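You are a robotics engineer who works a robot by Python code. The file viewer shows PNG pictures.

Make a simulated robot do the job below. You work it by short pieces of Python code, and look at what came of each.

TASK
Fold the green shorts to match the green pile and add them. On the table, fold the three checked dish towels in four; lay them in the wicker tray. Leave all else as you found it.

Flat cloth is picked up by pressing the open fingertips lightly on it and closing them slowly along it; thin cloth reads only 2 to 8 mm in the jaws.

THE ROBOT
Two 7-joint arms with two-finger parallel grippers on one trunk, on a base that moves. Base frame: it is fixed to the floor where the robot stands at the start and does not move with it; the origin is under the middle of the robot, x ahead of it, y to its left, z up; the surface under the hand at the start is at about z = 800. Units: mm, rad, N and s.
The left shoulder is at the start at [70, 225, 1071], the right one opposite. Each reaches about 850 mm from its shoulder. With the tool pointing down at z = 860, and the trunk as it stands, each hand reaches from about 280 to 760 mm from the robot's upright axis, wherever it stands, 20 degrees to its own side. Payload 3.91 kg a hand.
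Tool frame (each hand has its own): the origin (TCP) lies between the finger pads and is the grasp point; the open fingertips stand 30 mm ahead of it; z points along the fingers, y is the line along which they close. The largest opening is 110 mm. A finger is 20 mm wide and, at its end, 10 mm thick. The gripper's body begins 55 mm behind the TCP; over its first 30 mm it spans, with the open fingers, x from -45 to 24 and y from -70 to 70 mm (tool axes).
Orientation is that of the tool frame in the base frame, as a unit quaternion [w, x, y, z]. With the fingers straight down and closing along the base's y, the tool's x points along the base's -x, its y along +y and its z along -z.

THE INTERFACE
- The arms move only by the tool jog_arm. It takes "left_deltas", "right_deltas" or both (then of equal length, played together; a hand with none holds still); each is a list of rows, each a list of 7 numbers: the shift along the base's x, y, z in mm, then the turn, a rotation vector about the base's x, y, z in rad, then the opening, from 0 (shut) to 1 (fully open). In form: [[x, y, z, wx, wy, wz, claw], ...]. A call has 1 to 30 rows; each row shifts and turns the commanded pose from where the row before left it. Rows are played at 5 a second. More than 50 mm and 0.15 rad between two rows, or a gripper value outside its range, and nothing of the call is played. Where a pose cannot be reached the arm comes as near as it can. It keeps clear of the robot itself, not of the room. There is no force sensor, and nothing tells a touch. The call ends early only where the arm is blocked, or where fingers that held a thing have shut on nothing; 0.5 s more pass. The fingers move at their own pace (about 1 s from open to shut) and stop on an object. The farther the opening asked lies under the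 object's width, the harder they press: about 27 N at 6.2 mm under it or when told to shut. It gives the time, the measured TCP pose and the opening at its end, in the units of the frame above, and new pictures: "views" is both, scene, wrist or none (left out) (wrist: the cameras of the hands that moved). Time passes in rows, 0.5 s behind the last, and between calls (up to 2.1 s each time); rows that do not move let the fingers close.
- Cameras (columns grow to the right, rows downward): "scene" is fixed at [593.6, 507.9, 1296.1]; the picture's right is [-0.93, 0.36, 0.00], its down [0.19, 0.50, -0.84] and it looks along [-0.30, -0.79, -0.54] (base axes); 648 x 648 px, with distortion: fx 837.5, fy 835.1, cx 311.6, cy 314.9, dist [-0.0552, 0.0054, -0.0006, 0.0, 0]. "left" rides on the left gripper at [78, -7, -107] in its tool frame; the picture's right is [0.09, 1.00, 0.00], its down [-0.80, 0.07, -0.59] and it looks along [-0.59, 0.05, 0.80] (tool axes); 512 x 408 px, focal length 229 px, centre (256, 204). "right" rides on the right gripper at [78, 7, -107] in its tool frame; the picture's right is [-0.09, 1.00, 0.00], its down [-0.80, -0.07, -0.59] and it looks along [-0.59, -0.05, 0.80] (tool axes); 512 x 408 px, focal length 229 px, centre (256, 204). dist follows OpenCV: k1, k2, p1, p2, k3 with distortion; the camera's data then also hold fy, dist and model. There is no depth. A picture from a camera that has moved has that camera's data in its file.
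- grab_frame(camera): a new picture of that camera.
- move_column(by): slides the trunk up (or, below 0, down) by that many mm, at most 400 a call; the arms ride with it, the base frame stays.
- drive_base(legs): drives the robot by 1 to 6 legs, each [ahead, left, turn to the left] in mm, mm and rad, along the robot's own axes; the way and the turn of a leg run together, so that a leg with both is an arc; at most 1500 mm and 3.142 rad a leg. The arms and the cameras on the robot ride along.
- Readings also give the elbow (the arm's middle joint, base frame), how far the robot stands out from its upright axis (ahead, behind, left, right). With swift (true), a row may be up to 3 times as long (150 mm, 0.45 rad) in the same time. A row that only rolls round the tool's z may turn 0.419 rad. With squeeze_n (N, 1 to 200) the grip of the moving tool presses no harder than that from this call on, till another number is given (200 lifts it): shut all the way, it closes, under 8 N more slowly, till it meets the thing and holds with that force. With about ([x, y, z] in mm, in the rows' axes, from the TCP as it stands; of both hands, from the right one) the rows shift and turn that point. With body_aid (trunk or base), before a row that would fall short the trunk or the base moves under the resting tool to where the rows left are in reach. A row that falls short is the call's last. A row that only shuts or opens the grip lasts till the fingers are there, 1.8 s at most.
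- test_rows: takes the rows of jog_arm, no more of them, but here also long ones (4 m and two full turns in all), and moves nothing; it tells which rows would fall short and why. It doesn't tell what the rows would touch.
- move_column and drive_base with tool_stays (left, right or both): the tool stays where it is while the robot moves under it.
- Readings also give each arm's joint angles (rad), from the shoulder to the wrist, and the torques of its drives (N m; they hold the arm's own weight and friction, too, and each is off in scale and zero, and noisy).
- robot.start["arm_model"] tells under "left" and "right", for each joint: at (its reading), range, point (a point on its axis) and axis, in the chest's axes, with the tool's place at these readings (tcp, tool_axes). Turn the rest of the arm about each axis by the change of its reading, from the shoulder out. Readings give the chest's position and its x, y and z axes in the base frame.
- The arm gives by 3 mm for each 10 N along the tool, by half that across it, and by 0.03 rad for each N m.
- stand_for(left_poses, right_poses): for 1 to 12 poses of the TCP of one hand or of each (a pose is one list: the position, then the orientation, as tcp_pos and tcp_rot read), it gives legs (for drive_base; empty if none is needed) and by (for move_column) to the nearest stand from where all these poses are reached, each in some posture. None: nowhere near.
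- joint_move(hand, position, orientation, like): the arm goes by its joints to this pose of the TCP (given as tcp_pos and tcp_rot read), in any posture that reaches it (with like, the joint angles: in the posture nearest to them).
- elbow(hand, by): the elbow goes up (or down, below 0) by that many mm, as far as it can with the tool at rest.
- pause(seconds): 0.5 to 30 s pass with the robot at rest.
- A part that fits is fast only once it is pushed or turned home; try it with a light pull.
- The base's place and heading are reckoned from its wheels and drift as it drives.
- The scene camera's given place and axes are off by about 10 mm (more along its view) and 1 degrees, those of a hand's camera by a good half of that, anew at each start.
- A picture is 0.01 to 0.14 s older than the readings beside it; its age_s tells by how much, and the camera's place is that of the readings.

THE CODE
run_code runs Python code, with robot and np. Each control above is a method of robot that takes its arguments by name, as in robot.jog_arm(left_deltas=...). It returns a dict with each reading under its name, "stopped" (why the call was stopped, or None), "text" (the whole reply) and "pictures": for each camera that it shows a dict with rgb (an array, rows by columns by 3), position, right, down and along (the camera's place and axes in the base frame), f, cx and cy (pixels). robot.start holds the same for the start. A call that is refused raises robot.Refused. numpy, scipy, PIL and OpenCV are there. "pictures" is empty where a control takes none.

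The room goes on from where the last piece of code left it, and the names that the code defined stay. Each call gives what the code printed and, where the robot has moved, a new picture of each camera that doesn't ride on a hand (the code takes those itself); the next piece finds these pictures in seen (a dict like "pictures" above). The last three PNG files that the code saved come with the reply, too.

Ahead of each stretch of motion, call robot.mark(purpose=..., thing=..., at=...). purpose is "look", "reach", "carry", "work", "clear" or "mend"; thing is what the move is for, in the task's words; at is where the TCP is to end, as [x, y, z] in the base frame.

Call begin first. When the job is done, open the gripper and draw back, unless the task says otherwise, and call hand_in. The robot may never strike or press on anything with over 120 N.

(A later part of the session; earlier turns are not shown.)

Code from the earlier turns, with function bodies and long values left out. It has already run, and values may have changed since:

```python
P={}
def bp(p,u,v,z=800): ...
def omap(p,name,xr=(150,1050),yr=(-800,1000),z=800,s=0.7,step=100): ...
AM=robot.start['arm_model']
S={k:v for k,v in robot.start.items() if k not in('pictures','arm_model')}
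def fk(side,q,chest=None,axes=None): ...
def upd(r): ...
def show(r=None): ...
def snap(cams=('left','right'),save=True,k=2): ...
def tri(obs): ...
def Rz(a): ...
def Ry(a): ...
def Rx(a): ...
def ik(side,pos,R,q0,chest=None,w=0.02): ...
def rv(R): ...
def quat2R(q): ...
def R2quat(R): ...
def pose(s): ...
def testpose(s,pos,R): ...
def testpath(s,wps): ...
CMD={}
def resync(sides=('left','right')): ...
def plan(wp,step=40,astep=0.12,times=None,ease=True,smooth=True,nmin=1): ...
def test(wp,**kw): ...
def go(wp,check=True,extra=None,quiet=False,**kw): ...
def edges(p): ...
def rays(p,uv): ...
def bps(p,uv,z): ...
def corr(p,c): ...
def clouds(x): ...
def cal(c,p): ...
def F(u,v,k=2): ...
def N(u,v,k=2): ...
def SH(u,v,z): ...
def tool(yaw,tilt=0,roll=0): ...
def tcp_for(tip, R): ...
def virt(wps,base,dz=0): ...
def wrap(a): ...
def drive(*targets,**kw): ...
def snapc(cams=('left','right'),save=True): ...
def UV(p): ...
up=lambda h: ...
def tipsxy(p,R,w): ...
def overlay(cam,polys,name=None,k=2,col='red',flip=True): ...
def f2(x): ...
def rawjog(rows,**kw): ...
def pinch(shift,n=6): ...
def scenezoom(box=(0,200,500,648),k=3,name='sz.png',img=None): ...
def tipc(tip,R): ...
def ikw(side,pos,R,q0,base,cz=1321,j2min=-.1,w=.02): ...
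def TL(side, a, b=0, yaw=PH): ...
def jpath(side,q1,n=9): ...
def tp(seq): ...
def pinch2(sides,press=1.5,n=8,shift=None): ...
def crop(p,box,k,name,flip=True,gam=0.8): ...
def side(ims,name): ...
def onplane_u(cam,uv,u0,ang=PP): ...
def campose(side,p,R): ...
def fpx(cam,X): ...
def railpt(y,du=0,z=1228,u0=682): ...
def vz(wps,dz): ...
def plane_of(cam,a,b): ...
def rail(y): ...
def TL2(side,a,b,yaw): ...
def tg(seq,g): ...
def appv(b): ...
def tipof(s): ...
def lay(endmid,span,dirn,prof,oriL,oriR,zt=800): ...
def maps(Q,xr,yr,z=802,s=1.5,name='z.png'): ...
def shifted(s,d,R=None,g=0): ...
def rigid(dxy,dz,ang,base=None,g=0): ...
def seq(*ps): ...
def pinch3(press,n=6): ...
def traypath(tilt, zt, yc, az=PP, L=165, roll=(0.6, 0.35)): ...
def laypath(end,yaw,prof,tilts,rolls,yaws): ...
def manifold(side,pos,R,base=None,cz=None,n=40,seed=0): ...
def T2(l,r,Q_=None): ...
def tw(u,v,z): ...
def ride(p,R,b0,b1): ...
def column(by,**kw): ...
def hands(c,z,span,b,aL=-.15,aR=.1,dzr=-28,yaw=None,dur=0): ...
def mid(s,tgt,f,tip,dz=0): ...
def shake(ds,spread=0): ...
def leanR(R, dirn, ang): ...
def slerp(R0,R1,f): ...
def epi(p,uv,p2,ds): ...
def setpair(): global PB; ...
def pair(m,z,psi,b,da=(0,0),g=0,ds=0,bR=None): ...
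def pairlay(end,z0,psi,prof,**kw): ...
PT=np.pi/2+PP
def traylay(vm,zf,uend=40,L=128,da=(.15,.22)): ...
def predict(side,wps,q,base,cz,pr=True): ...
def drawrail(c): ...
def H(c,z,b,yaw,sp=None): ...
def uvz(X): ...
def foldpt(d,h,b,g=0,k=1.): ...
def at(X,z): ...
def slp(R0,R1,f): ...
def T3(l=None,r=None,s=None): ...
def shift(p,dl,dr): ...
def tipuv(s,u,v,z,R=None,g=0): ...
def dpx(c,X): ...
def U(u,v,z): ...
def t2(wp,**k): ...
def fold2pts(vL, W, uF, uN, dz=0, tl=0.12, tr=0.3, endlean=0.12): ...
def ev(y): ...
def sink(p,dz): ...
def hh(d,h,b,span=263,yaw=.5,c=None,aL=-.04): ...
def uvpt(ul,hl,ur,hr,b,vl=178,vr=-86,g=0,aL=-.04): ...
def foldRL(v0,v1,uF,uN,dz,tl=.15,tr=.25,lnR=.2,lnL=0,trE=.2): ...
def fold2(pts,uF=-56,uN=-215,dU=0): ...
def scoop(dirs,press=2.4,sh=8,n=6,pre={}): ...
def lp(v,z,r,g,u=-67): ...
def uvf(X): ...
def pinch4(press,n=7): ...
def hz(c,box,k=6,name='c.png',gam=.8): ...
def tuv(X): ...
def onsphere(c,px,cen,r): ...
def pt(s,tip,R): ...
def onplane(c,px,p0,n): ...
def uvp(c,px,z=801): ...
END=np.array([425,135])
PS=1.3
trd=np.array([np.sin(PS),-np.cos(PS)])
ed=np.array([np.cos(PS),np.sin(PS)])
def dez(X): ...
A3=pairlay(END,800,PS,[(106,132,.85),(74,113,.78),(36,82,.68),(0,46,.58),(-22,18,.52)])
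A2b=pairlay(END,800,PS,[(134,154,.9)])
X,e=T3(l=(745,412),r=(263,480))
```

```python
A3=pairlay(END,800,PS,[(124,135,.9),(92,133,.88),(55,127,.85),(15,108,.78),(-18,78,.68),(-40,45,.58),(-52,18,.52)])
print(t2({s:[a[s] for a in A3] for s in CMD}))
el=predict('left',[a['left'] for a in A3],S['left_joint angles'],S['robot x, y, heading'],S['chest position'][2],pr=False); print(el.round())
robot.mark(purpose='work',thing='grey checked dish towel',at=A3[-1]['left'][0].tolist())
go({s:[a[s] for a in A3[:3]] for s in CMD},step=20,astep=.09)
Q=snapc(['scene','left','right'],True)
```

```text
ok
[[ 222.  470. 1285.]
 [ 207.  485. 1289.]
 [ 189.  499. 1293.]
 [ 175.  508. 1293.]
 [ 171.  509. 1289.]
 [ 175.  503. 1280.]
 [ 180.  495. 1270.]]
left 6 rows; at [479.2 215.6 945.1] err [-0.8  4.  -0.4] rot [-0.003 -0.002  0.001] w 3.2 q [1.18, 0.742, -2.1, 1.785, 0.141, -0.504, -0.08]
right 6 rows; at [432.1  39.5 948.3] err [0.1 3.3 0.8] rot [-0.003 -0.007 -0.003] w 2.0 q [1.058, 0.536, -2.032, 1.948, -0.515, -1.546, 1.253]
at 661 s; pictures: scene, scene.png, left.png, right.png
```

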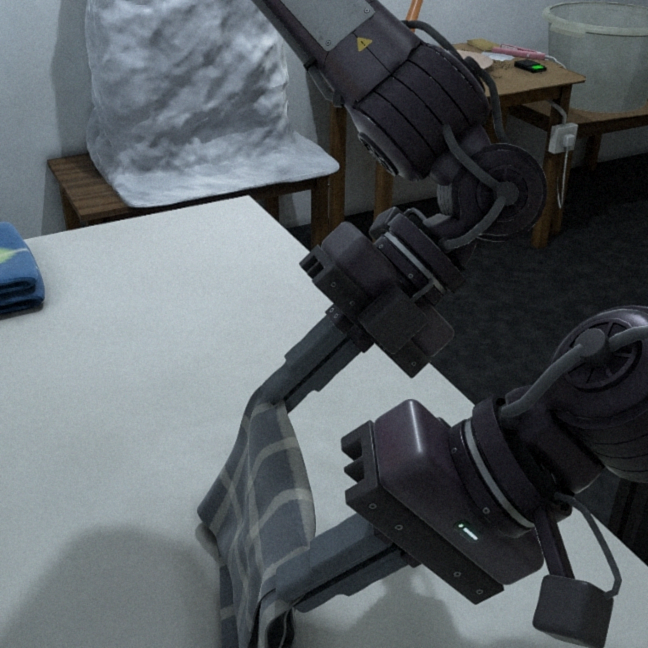

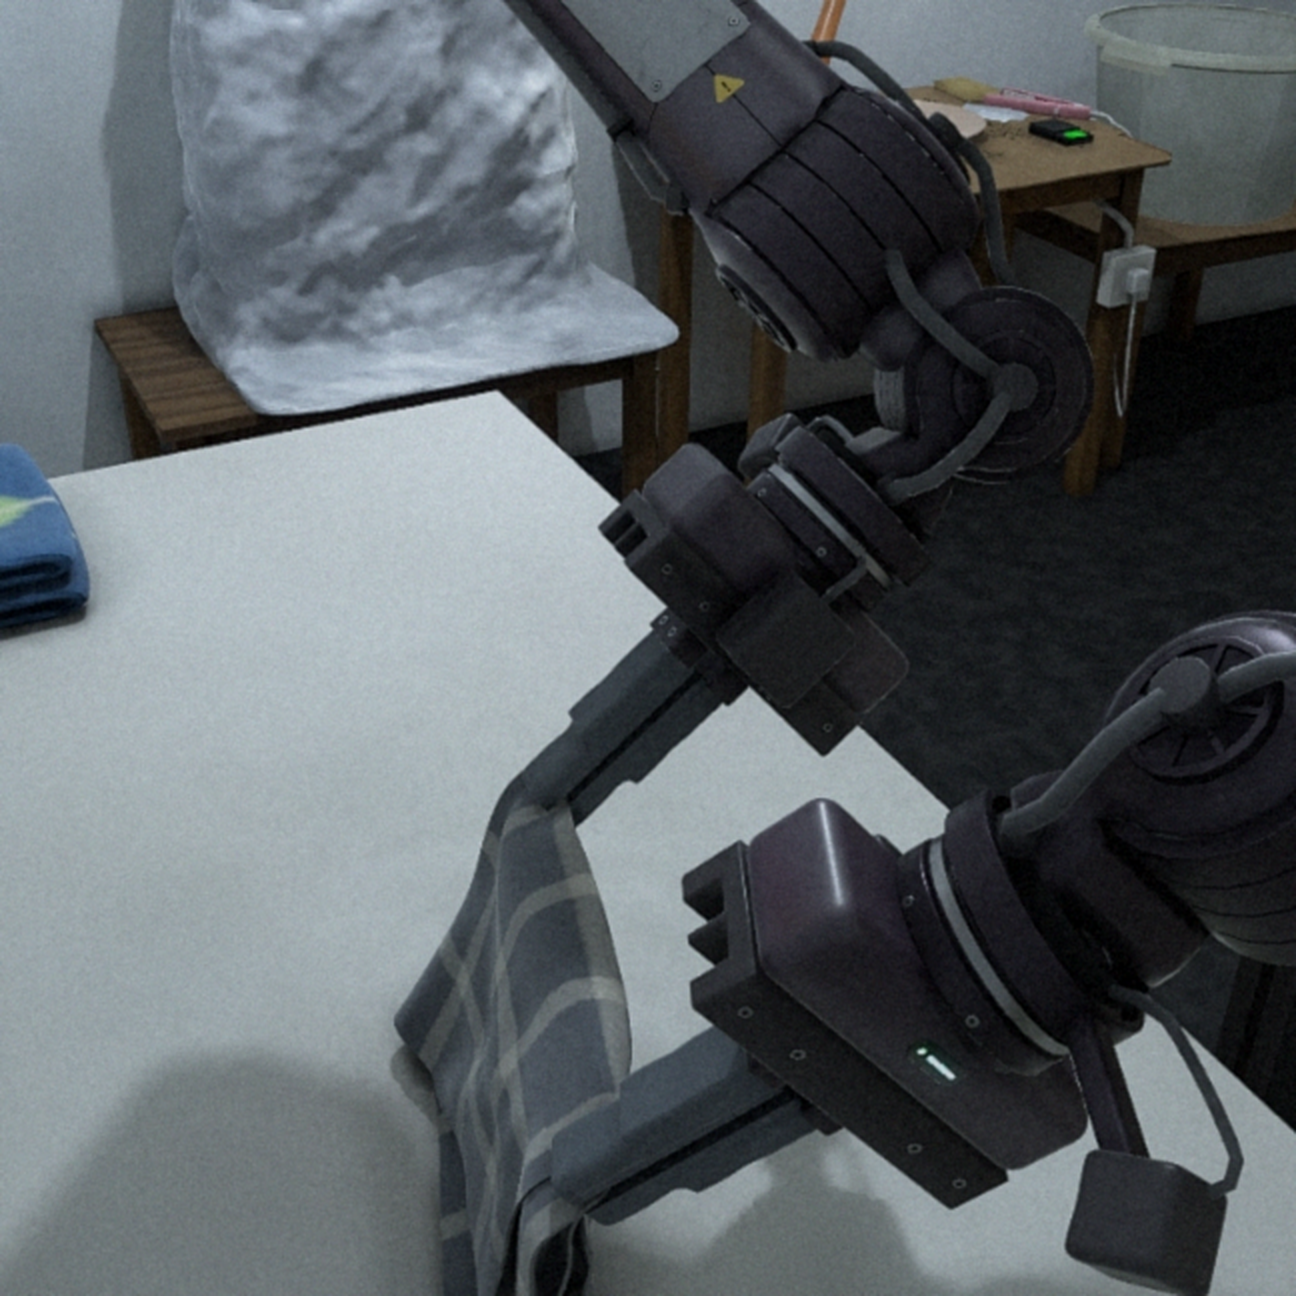

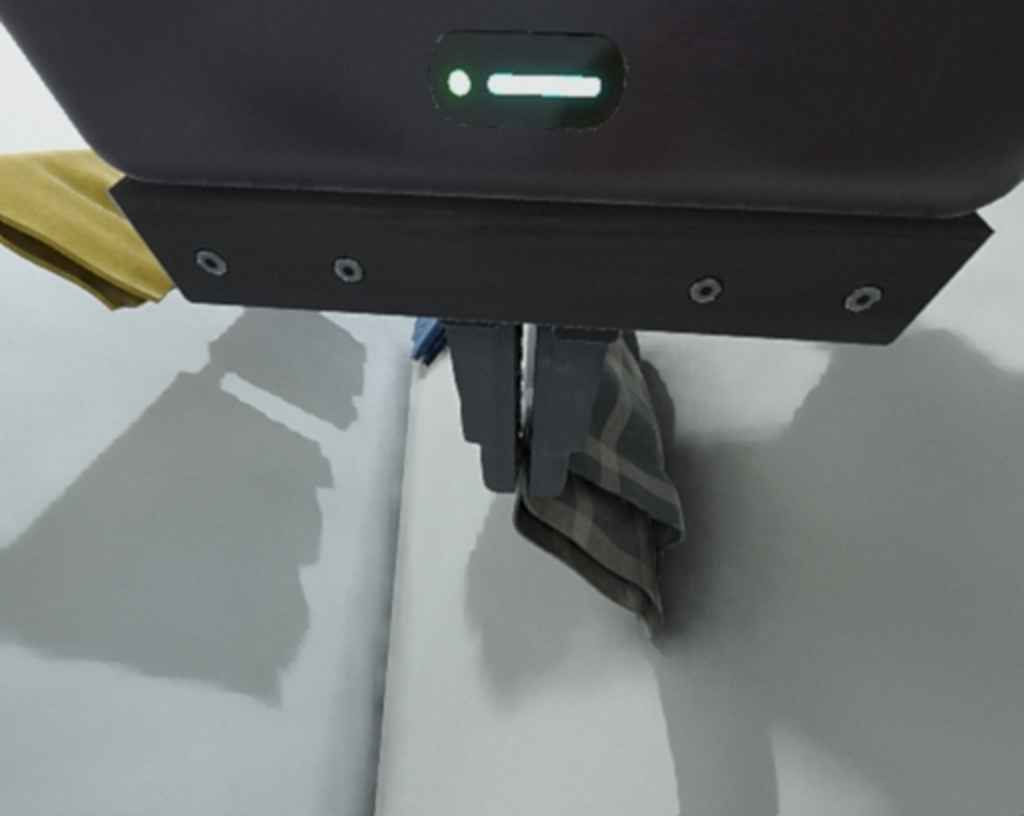

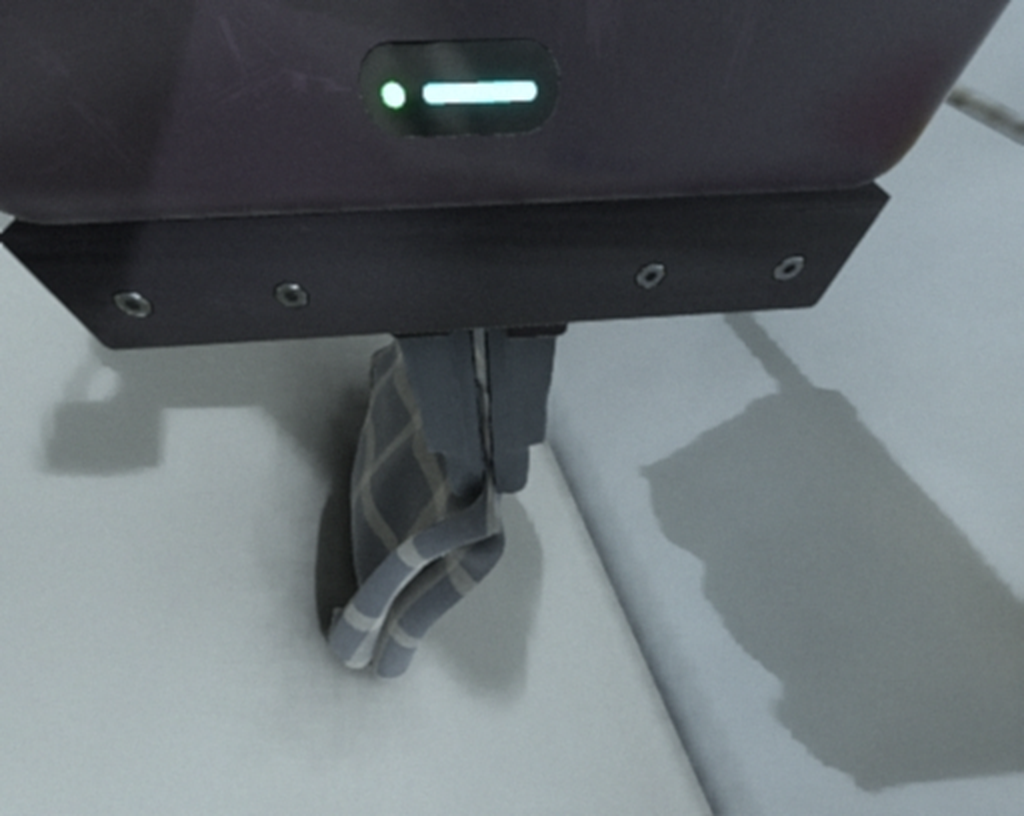

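```python
A4=pairlay(END,800,PS,[(26,107,.78),(-3,78,.68),(-23,45,.58),(-35,17,.52)])
go({s:[a[s] for a in A4] for s in CMD},step=20,astep=.09)
Q=snapc(['scene','left','right'],True)
```

```text
left 8 rows; at [399.8 237.4 841.4] err [-0.8  3.7 -0.4] rot [ 0.002  0.001 -0.001] w 3.2 q [1.084, 0.689, -2.136, 1.665, -0.119, -0.476, 0.066]
right 8 rows; at [352.   62.1 844.4] err [-0.4  3.8  0.9] rot [ 0.001 -0.003 -0.001] w 2.0 q [0.913, 0.415, -2.1, 1.758, -0.382, -1.251, 1.3]
at 664 s; pictures: scene, scene.png, left.png, right.png
```

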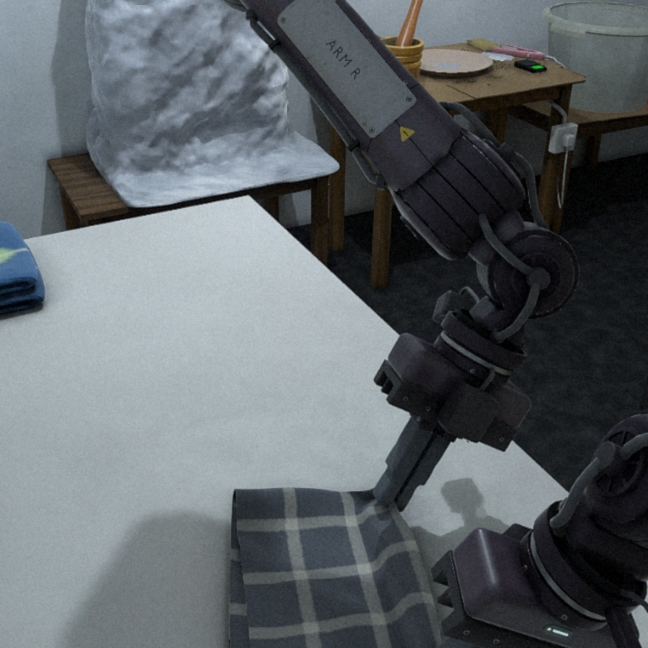

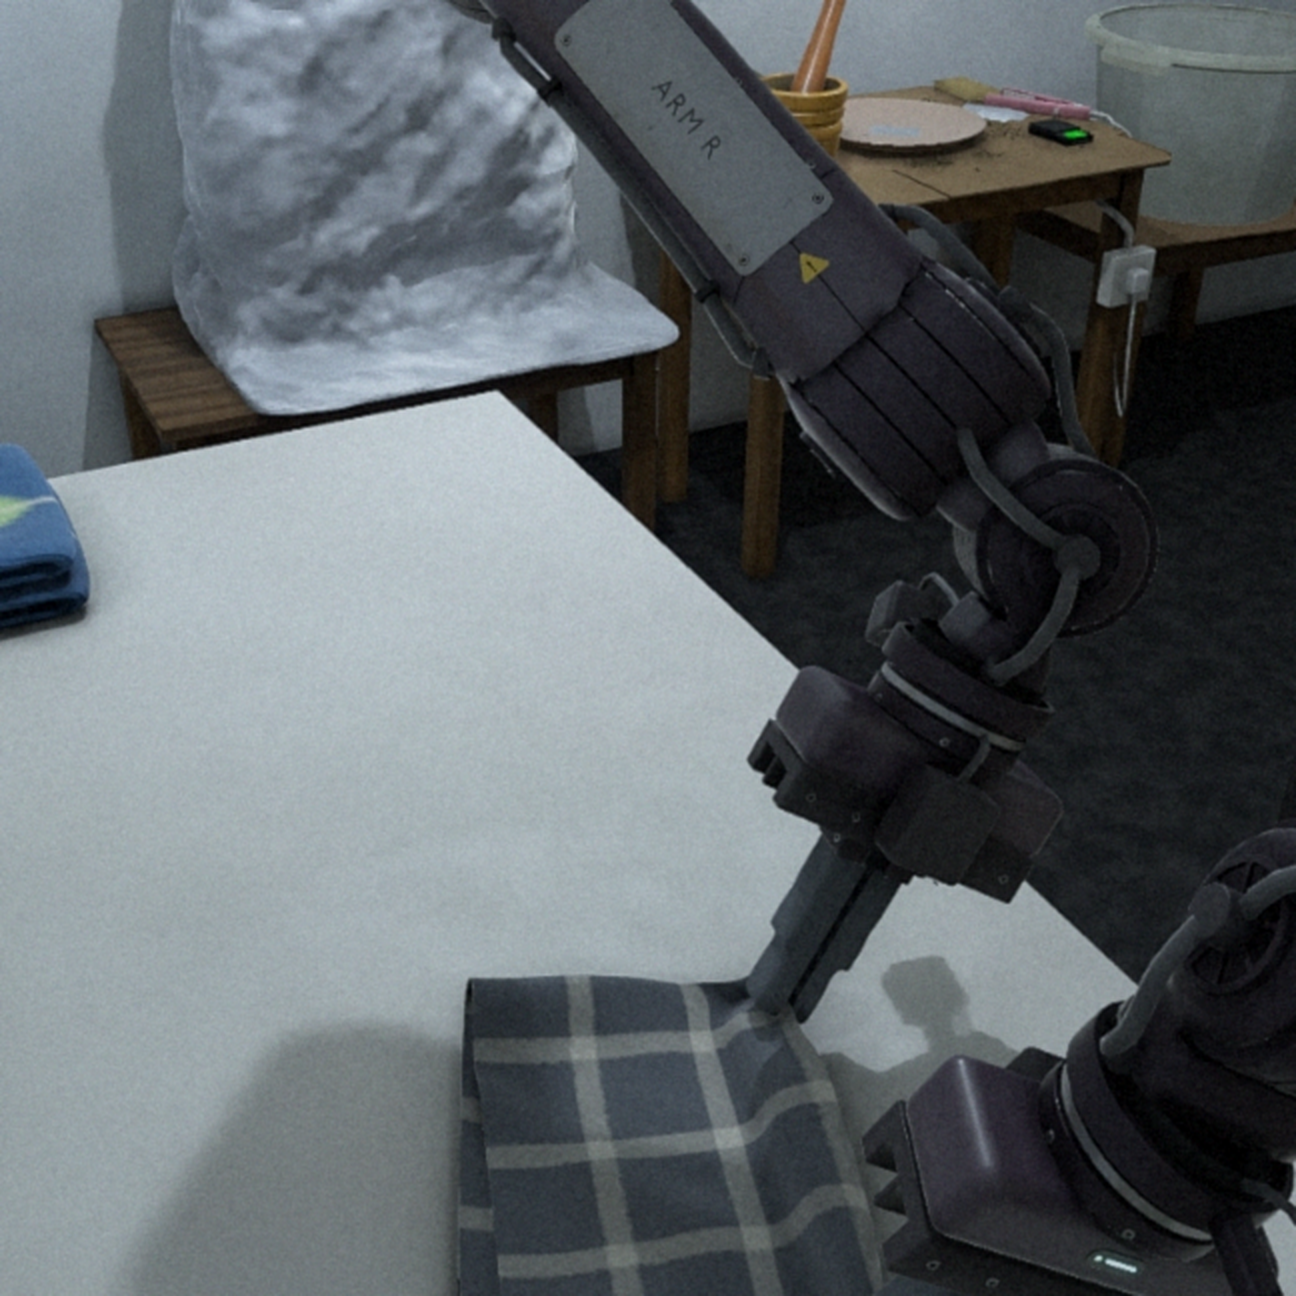

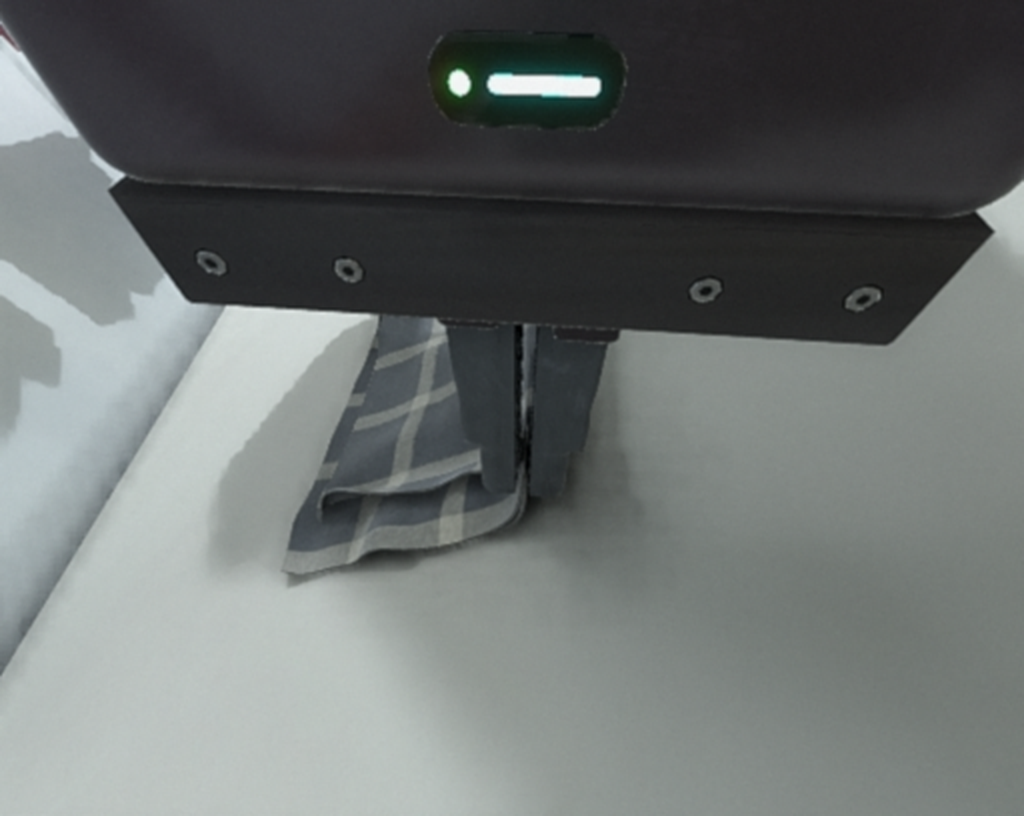

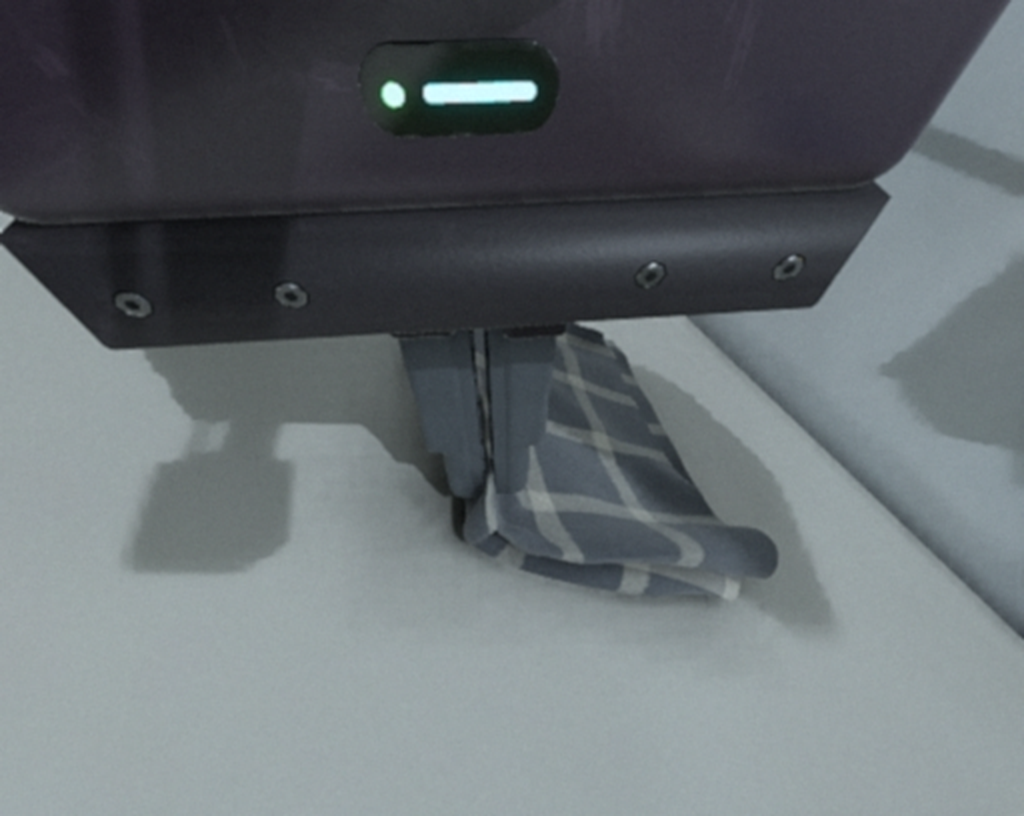

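```python
robot.mark(purpose='carry',thing='grey checked dish towel',at=tw(38,142,870).tolist())
column(-107,tool_stays='both'); print(S['left_elbow'],S['left_grip_width'],S['right_grip_width'],dez(tipof('left')),dez(tipof('right')))
B1=[pair(END+35*trd,895,PS,.55),pair((545,90),1020,PS+.05,.78,da=(.05,.1)),pair((600,75),1140,PS+.1,1.0,da=(.1,.15))]
ok=t2({s:[a[s] for a in B1] for s in CMD}); print(ok)
if ok=='ok':
    go({s:[a[s] for a in B1] for s in CMD},step=32,astep=.1)
    Q=snapc(['scene','left','right'],True); print(S['left_elbow'],S['right_elbow'])
```

```text
chest [25.6, 28.8, 1285.3] stopped None [('left', array([0., 0., 0.])), ('right', array([0., 0., 0.]))]
[165.0, 523.0, 1218.0] 3.2 2.0 [-36.  89.  16.] [-36. -83.  20.]
ok
left 14 rows; at [ 589.   163.9 1154.9] err [-0.7  0.3 -0.1] rot [-0.003  0.003 -0.002] w 3.2 q [1.703, 0.552, -1.614, 1.904, -0.873, -0.656, 0.723]
right 14 rows; at [ 561.5  -17.  1154.6] err [ 1.1  0.2 -1.6] rot [-0.006  0.005 -0.002] w 2.0 q [0.195, -0.052, 0.14, 2.382, -1.155, -1.484, -0.328]
[247.0, 468.0, 1318.0] [220.0, -138.0, 994.0]
at 671 s; pictures: scene, scene.png, left.png, right.png
```

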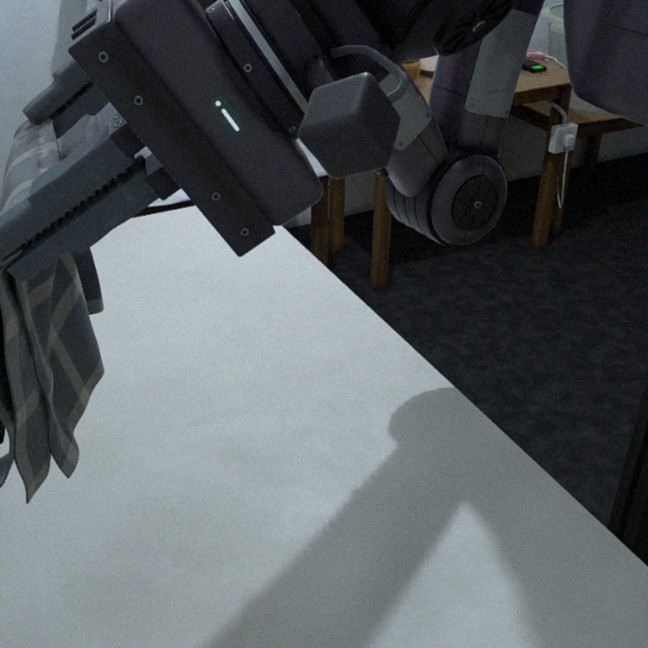

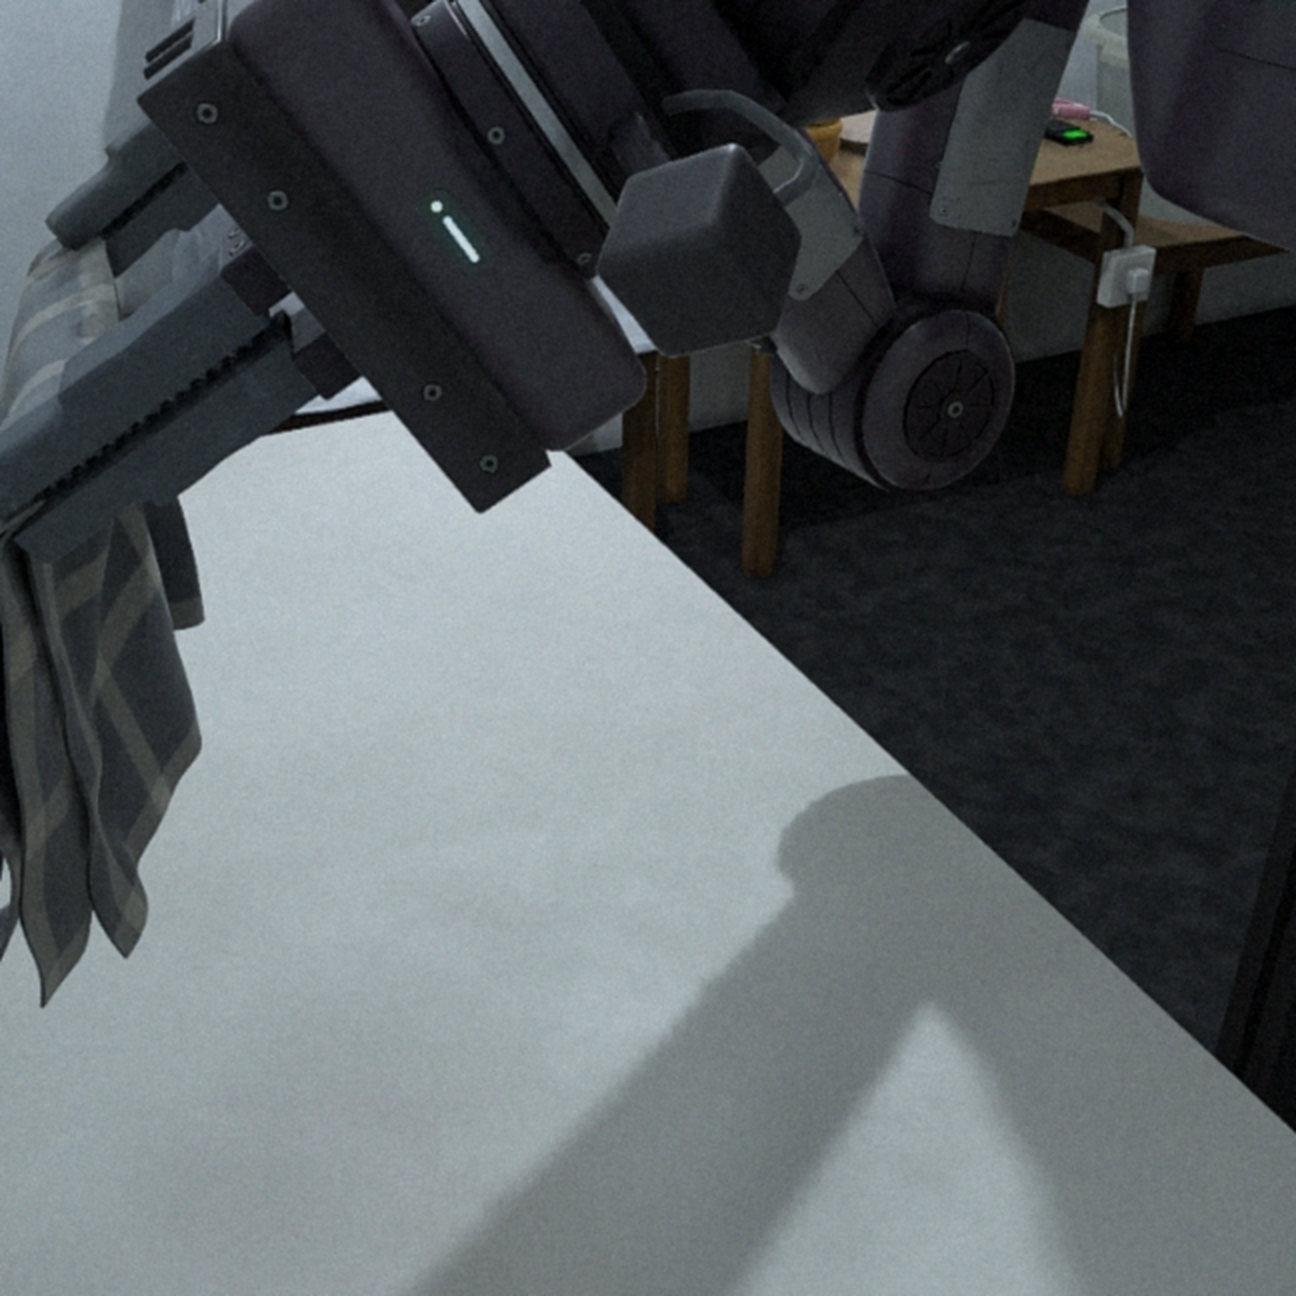

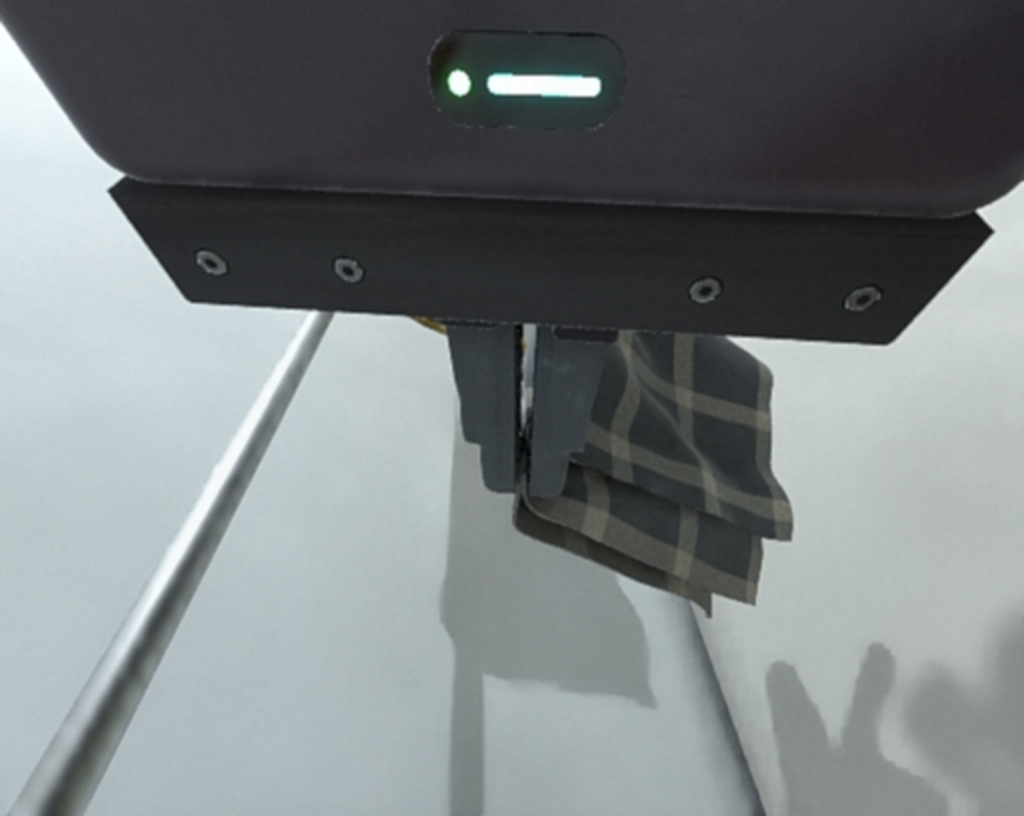

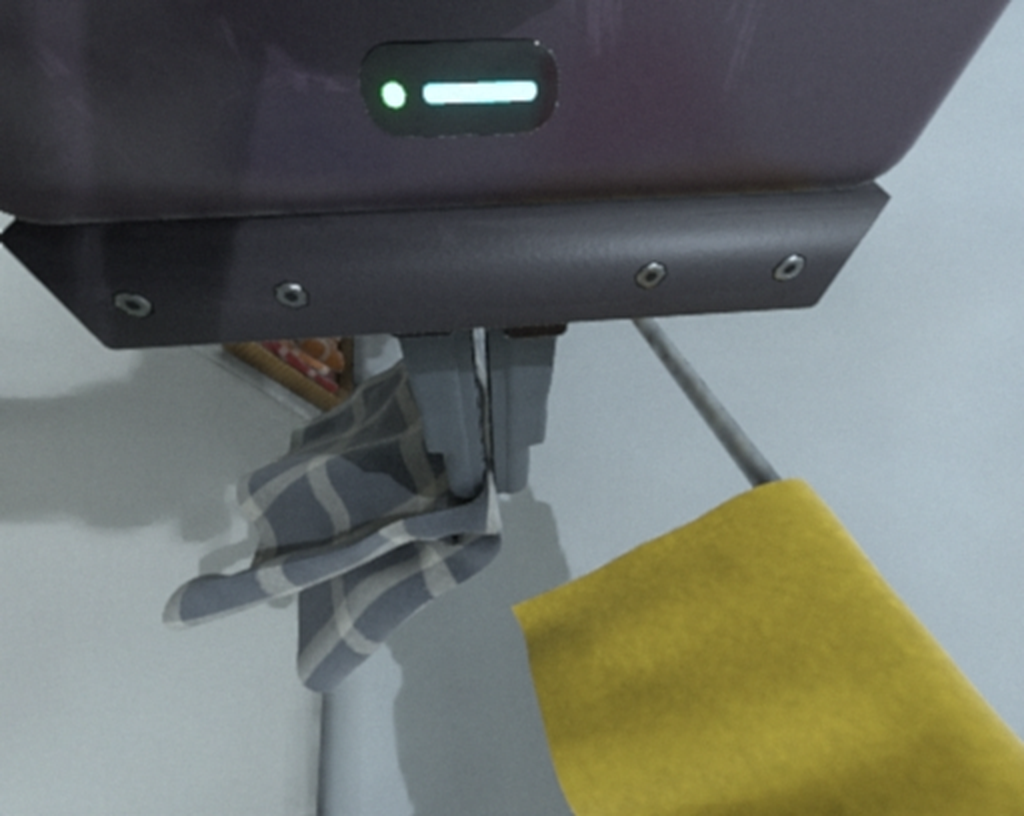

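```python
r=upd(robot.elbow(hand='right',by=360)); print(r['stopped'],S['right_elbow'],S['right_joint angles'],S['right_grip_width'],pose('right')[0]-CMD['right'][0])
r=upd(robot.elbow(hand='left',by=120)); print(r['stopped'],S['left_elbow'],S['left_joint angles'],S['left_grip_width'],pose('left')[0]-CMD['left'][0])
Q=snapc(['left','right'],True)
```

```text
None [278.0, -265.0, 1029.0] [0.311, 0.466, -0.595, 2.384, 1.171, -1.466, -1.785] 2.0 [ 1.659 -1.014 -2.033]
None [234.0, 414.0, 1445.0] [2.206, 0.365, -2.178, 1.932, -0.574, -0.469, 1.068] 3.2 [-0.26  -0.409  0.101]
at 675 s; pictures: scene, left.png, right.png
```

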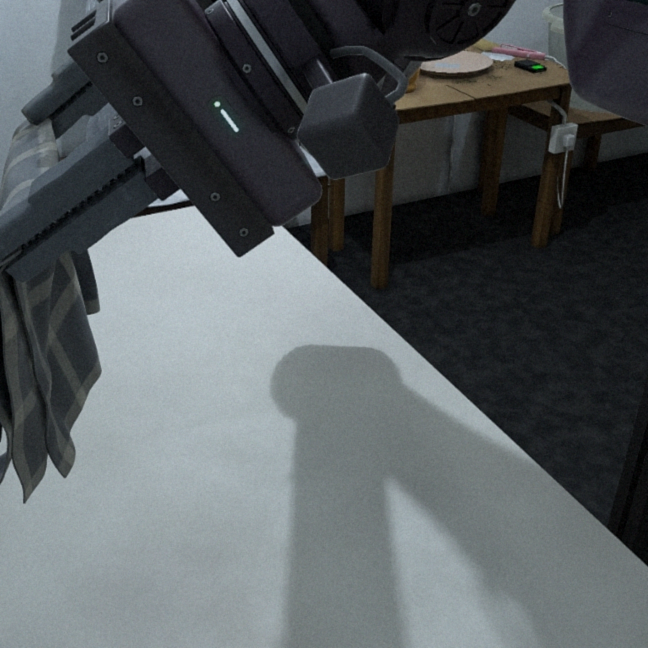

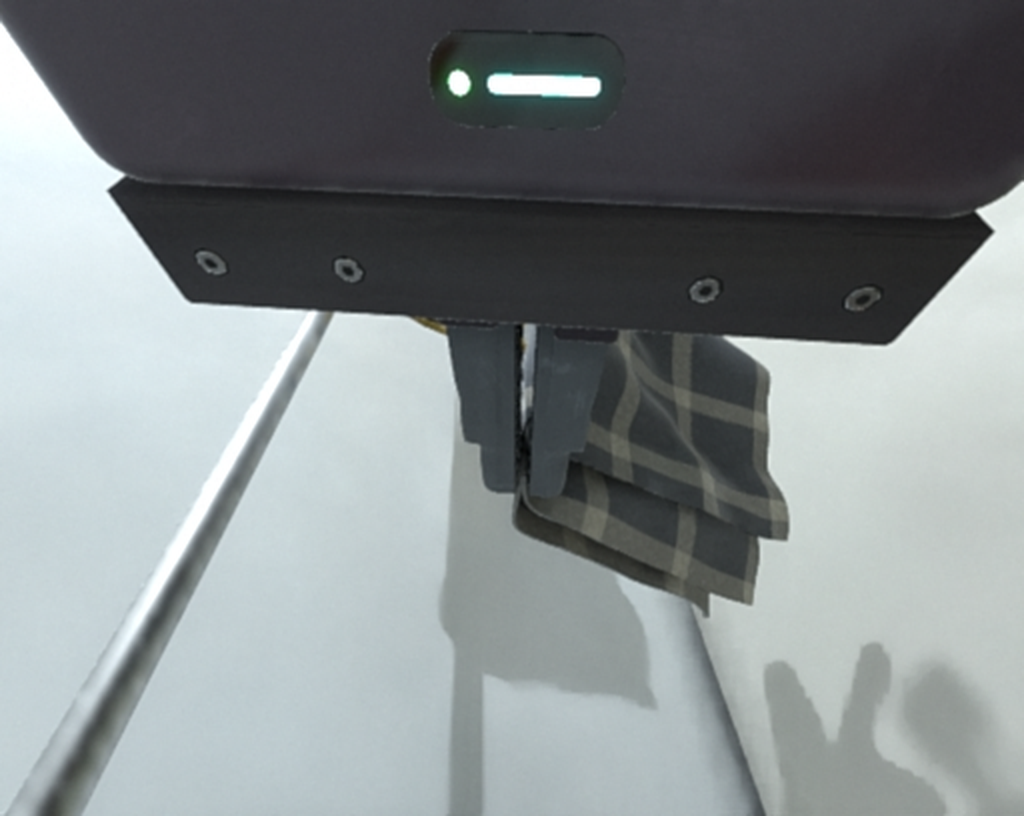

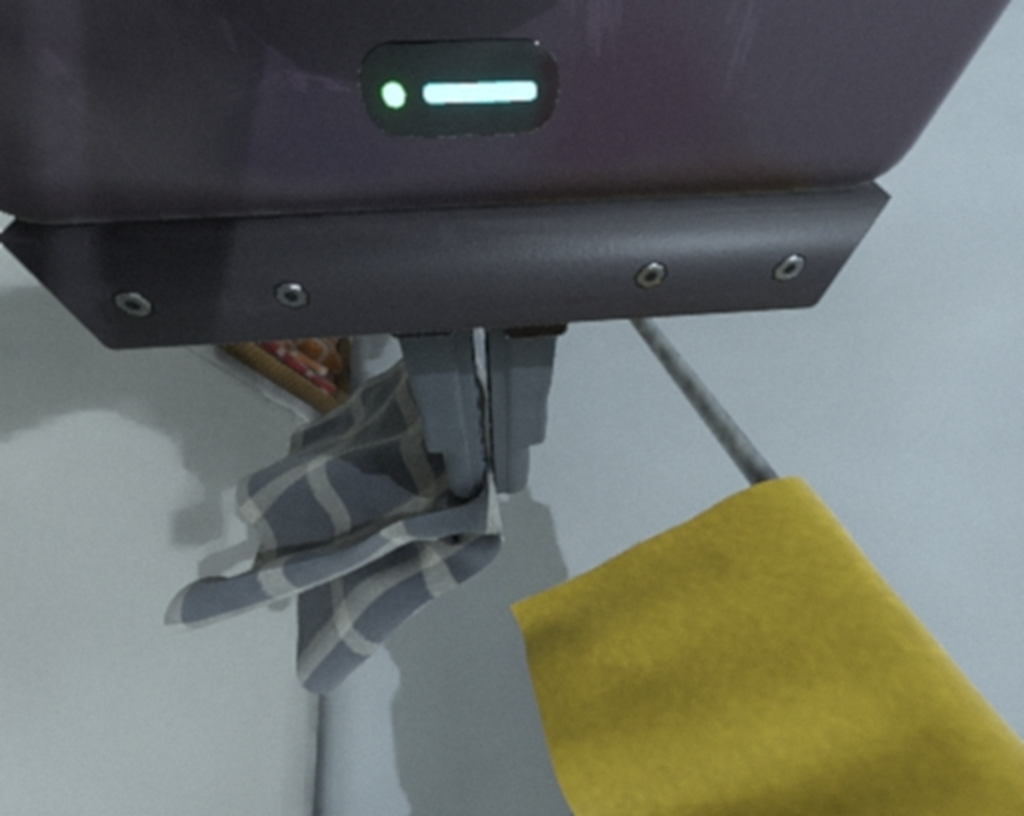

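```python
def selfmotion(side,pos,R,q,base,cz,sgn=1,n=120):
    A=Rz(-base[2]); p=A@(np.array(pos,float)-[base[0],base[1],0]); Rt=A@R
    rg=np.array(AM[side]['range']); out=[]; q=np.array(q,float); prev=None
    def res(q):
        a,b,pts=fk(side,q,[3,0,cz],np.eye(3)); return np.r_[(a-p)/100,rv(b@Rt.T)*2],pts[3]
    for k in range(n):
        for it in range(4):
            r0,el=res(q); J=np.array([(res(q+1e-5*np.eye(7)[i])[0]-r0)/1e-5 for i in range(7)]).T
            if np.linalg.norm(r0)<1e-4: break
            q=q-np.linalg.pinv(J)@r0
        if (q<rg[:,0]+.02).any() or (q>rg[:,1]-.02).any(): break
        out.append(np.r_[q,Rz(base[2])@el+[base[0],base[1],0]])
        nv=np.linalg.svd(J)[2][-1]
        if prev is None:
            e2=res(q+1e-3*nv)[1]; nv=nv*np.sign((e2-el)@np.array([0,-.5 if side=='right' else .5,1]))*sgn
        elif nv@prev<0: nv=-nv
        prev=nv; q=q+.06*nv
    return np.array(out)
b_=S['robot x, y, heading']; qR=S['right_joint angles']
o=selfmotion('right',*CMD['right'],qR,b_,1285); print(len(o),o[-1].round(2))
BT=(19,55,.5); da=(.15,.22)
A_=Rz(BT[2]-b_[2]); pR=A_@(CMD['right'][0]-[b_[0],b_[1],0])+[BT[0],BT[1],0]; RR_=A_@CMD['right'][1]
for m,z,b in [((598,300),1145,1.0),((598,370),1145,1.0),((598,440),1145,1.0),((598,440),1145,1.15)]:
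    T=pair(m,z,PT,b,da=da)['right']; q=np.array(qR)
    for f in np.linspace(0,1,9)[1:]:
        q,e1,e2,pts=ikw('right',pR+(T[0]-pR)*f,slp(RR_,T[1],f),q,BT,1285,j2min=-.38)
    o=selfmotion('right',T[0],T[1],q,BT,1285); print(m,b,q.round(2),round(e1,1),pts[3].round(),'->',len(o),o[np.argmax(o[:,9])].round(2) if len(o) else None)
```

```text
7 [   0.44    0.54   -0.74    2.36    1.44   -1.51   -1.9   312.5  -276.45 1052.88]
(598, 300) 1.0 [ 0.28 -0.12 -0.32  2.16  0.88 -1.33 -2.09] 0.0 [ 257.  -23. 1006.] -> 117 [   2.46    0.63   -2.52    2.19   -0.53   -0.61    1.42  416.27 -176.34 1468.77]
(598, 370) 1.0 [ 0.41 -0.08 -0.48  1.98  0.86 -1.27 -1.86] 0.0 [ 292.  -16. 1019.] -> 106 [   2.46    0.25   -2.54    2.01   -0.51   -0.52    1.71  390.75  -70.78 1503.71]
(598, 440) 1.0 [ 0.54 -0.12 -0.59  1.76  0.82 -1.21 -1.7 ] 0.0 [ 312.   13. 1041.] -> 98 [   2.42   -0.01   -2.54    1.8    -0.52   -0.41    1.87  365.22    3.72 1500.09]
(598, 440) 1.15 [ 0.49 -0.05 -0.65  1.8   0.76 -1.05 -1.63] 0.0 [ 311.  -12. 1029.] -> 89 [   2.38   -0.06   -2.53    1.82   -0.6    -0.59    1.89  365.01   20.14 1490.8 ]
at 675 s; pictures: none, as the robot has not moved
```

```python
drive(BT); print(S['left_elbow'],S['right_elbow'])
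B15=[pair((588,335),1140,PT,1.0,da=da)]
ok=t2({s:[a[s] for a in B15] for s in CMD}); print(ok)
el=predict('left',[a['left'] for a in B15],S['left_joint angles'],S['robot x, y, heading'],S['chest position'][2])
if ok=='ok':
    go({s:[a[s] for a in B15] for s in CMD},step=30,astep=.1); print(S['left_elbow'],S['right_elbow'])
    if S['right_elbow'][2]<1250:
        r=upd(robot.elbow(hand='right',by=float(1340-S['right_elbow'][2]))); print(r['stopped'],S['right_elbow'],S['right_joint angles'],S['right_grip_width'],pose('right')[0]-CMD['right'][0])
    Q=snapc(['left','right'],True)
```

```text
base [16.    55.     0.516] stopped None t 676.9 L [531.7, 324.7, 1155.0] R [548.7, 141.9, 1154.4] 3.2 2.0
[127.0, 482.0, 1444.0] [333.0, -166.0, 1029.0]
ok
left [ 554.  416. 1155.] [ 2.18  0.45 -2.28  1.78 -0.48 -0.38  0.91] 0.0 [ 112.  502. 1432.]
left 5 rows; at [ 555.   415.1 1154.7] err [ 0.8 -0.9 -0.3] rot [-0.001 -0.005 -0.003] w 3.2 q [2.121, 0.504, -2.185, 1.794, -0.531, -0.419, 0.852]
right 5 rows; at [ 575.   234.6 1155.4] err [-0.9  0.9 -0.4] rot [-0.003  0.002 -0.003] w 2.0 q [0.339, -0.023, -0.456, 2.117, 0.948, -1.309, -1.963]
[107.0, 516.0, 1416.0] [279.0, -36.0, 1008.0]
None [378.0, -122.0, 1054.0] [0.539, 0.387, -0.309, 2.103, -1.08, -1.279, 0.176] 2.0 [-0.636  0.797 -0.065]
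at 684 s; pictures: scene, left.png, right.png
```

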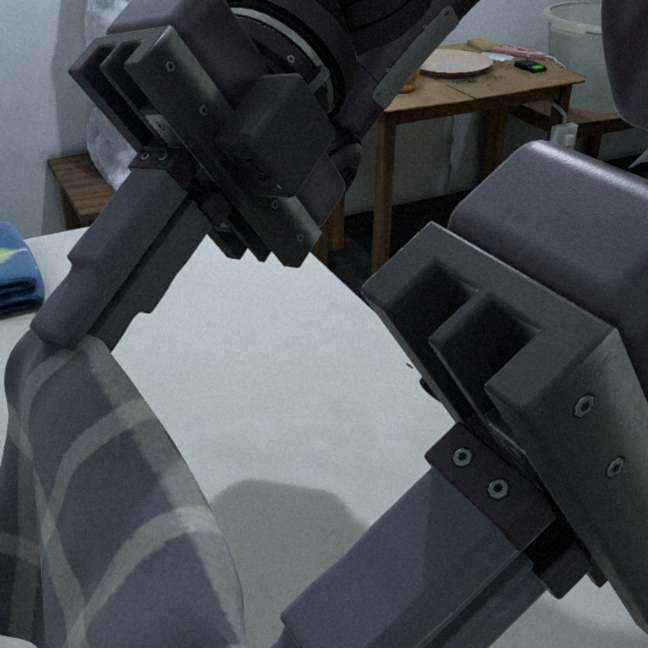

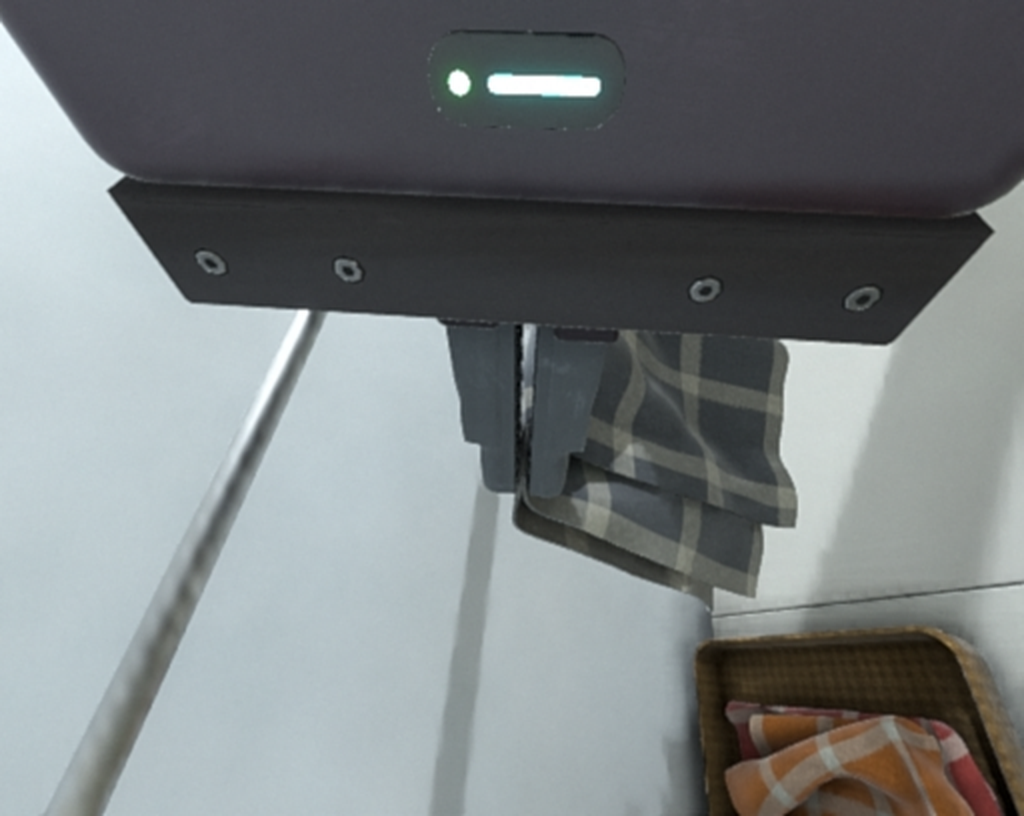

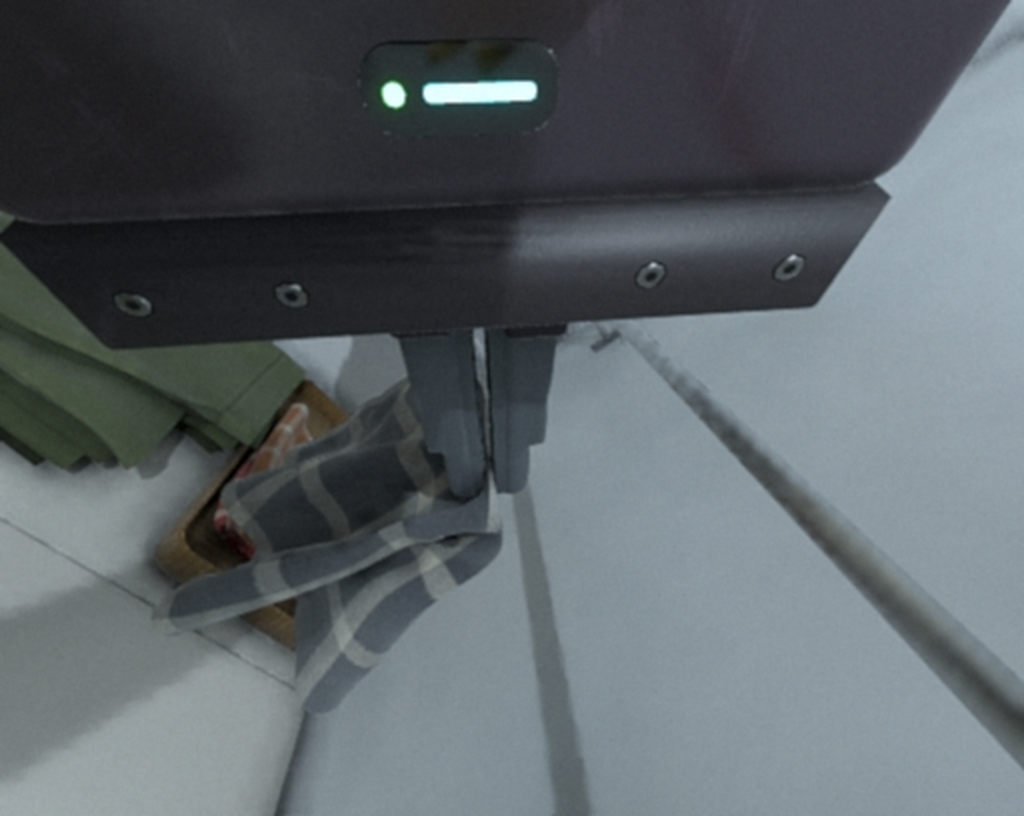

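```python
b_=S['robot x, y, heading']; qR=np.array(S['right_joint angles'])
o=selfmotion('right',*CMD['right'],qR,b_,1285); print(o[::6].round(2)[:10]); print('min j5',o[:,4].min())
cur=CMD['right']
def track(T0,T1,q,cz,n=8):
    zs=[]
    for f in np.linspace(0,1,n+1)[1:]:
        q,e1,e2,pts=ikw('right',T0[0]+(T1[0]-T0[0])*f,slp(T0[1],T1[1],f),q,b_,cz,j2min=-.38); zs.append(pts[3][2])
    return q,pts[3],min(zs),e1
for m,z,b in [((598,440),1145,1.0),((598,440),1145,1.1),((600,480),1140,1.1)]:
    T=pair(m,z,PT,b,da=da)['right']; q,e,zm,e1=track(cur,T,qR,1285)
    o=selfmotion('right',T[0],T[1],q,b_,1285); print(m,b,q.round(2),e.round(),round(zm),'min j5',o[:,4].min().round(2))
```

```text
[[   0.55    0.42   -0.33    2.09   -1.04   -1.26    0.17  383.75 -129.28 1059.23]
 [   0.67    0.55   -0.47    2.08   -1.14   -1.18    0.42  414.02 -148.51 1092.81]
 [   0.83    0.68   -0.66    2.08   -1.15   -1.1     0.63  440.23 -168.58 1135.66]
 [   1.03    0.78   -0.88    2.08   -1.12   -1.02    0.78  458.29 -183.27 1180.9 ]
 [   1.24    0.85   -1.12    2.09   -1.07   -0.95    0.91  468.92 -191.64 1224.67]
 [   1.46    0.87   -1.37    2.09   -1.01   -0.89    1.02  473.84 -194.72 1266.6 ]
 [   1.68    0.87   -1.62    2.1    -0.95   -0.83    1.12  474.03 -193.2  1308.  ]
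 [   1.9     0.83   -1.86    2.11   -0.87   -0.77    1.22  469.34 -186.76 1350.63]
 [   2.11    0.75   -2.1     2.11   -0.79   -0.72    1.33  458.44 -173.97 1395.73]
 [   2.29    0.63   -2.32    2.12   -0.68   -0.66    1.45  439.08 -152.58 1442.64]]
min j5 -1.1525164566097599
(598, 440) 1.0 [ 0.87  0.36 -0.73  1.79 -0.71 -1.25  0.12] [ 431.  -76. 1113.] 1066 min j5 -1.0
(598, 440) 1.1 [ 0.96  0.48 -0.95  1.83 -0.47 -1.21  0.09] [ 450. -102. 1139.] 1070 min j5 -0.86
(600, 480) 1.1 [ 1.05  0.39 -1.06  1.69 -0.4  -1.19  0.08] [ 454.  -68. 1153.] 1073 min j5 -0.83
at 684 s; pictures: none, as the robot has not moved
```

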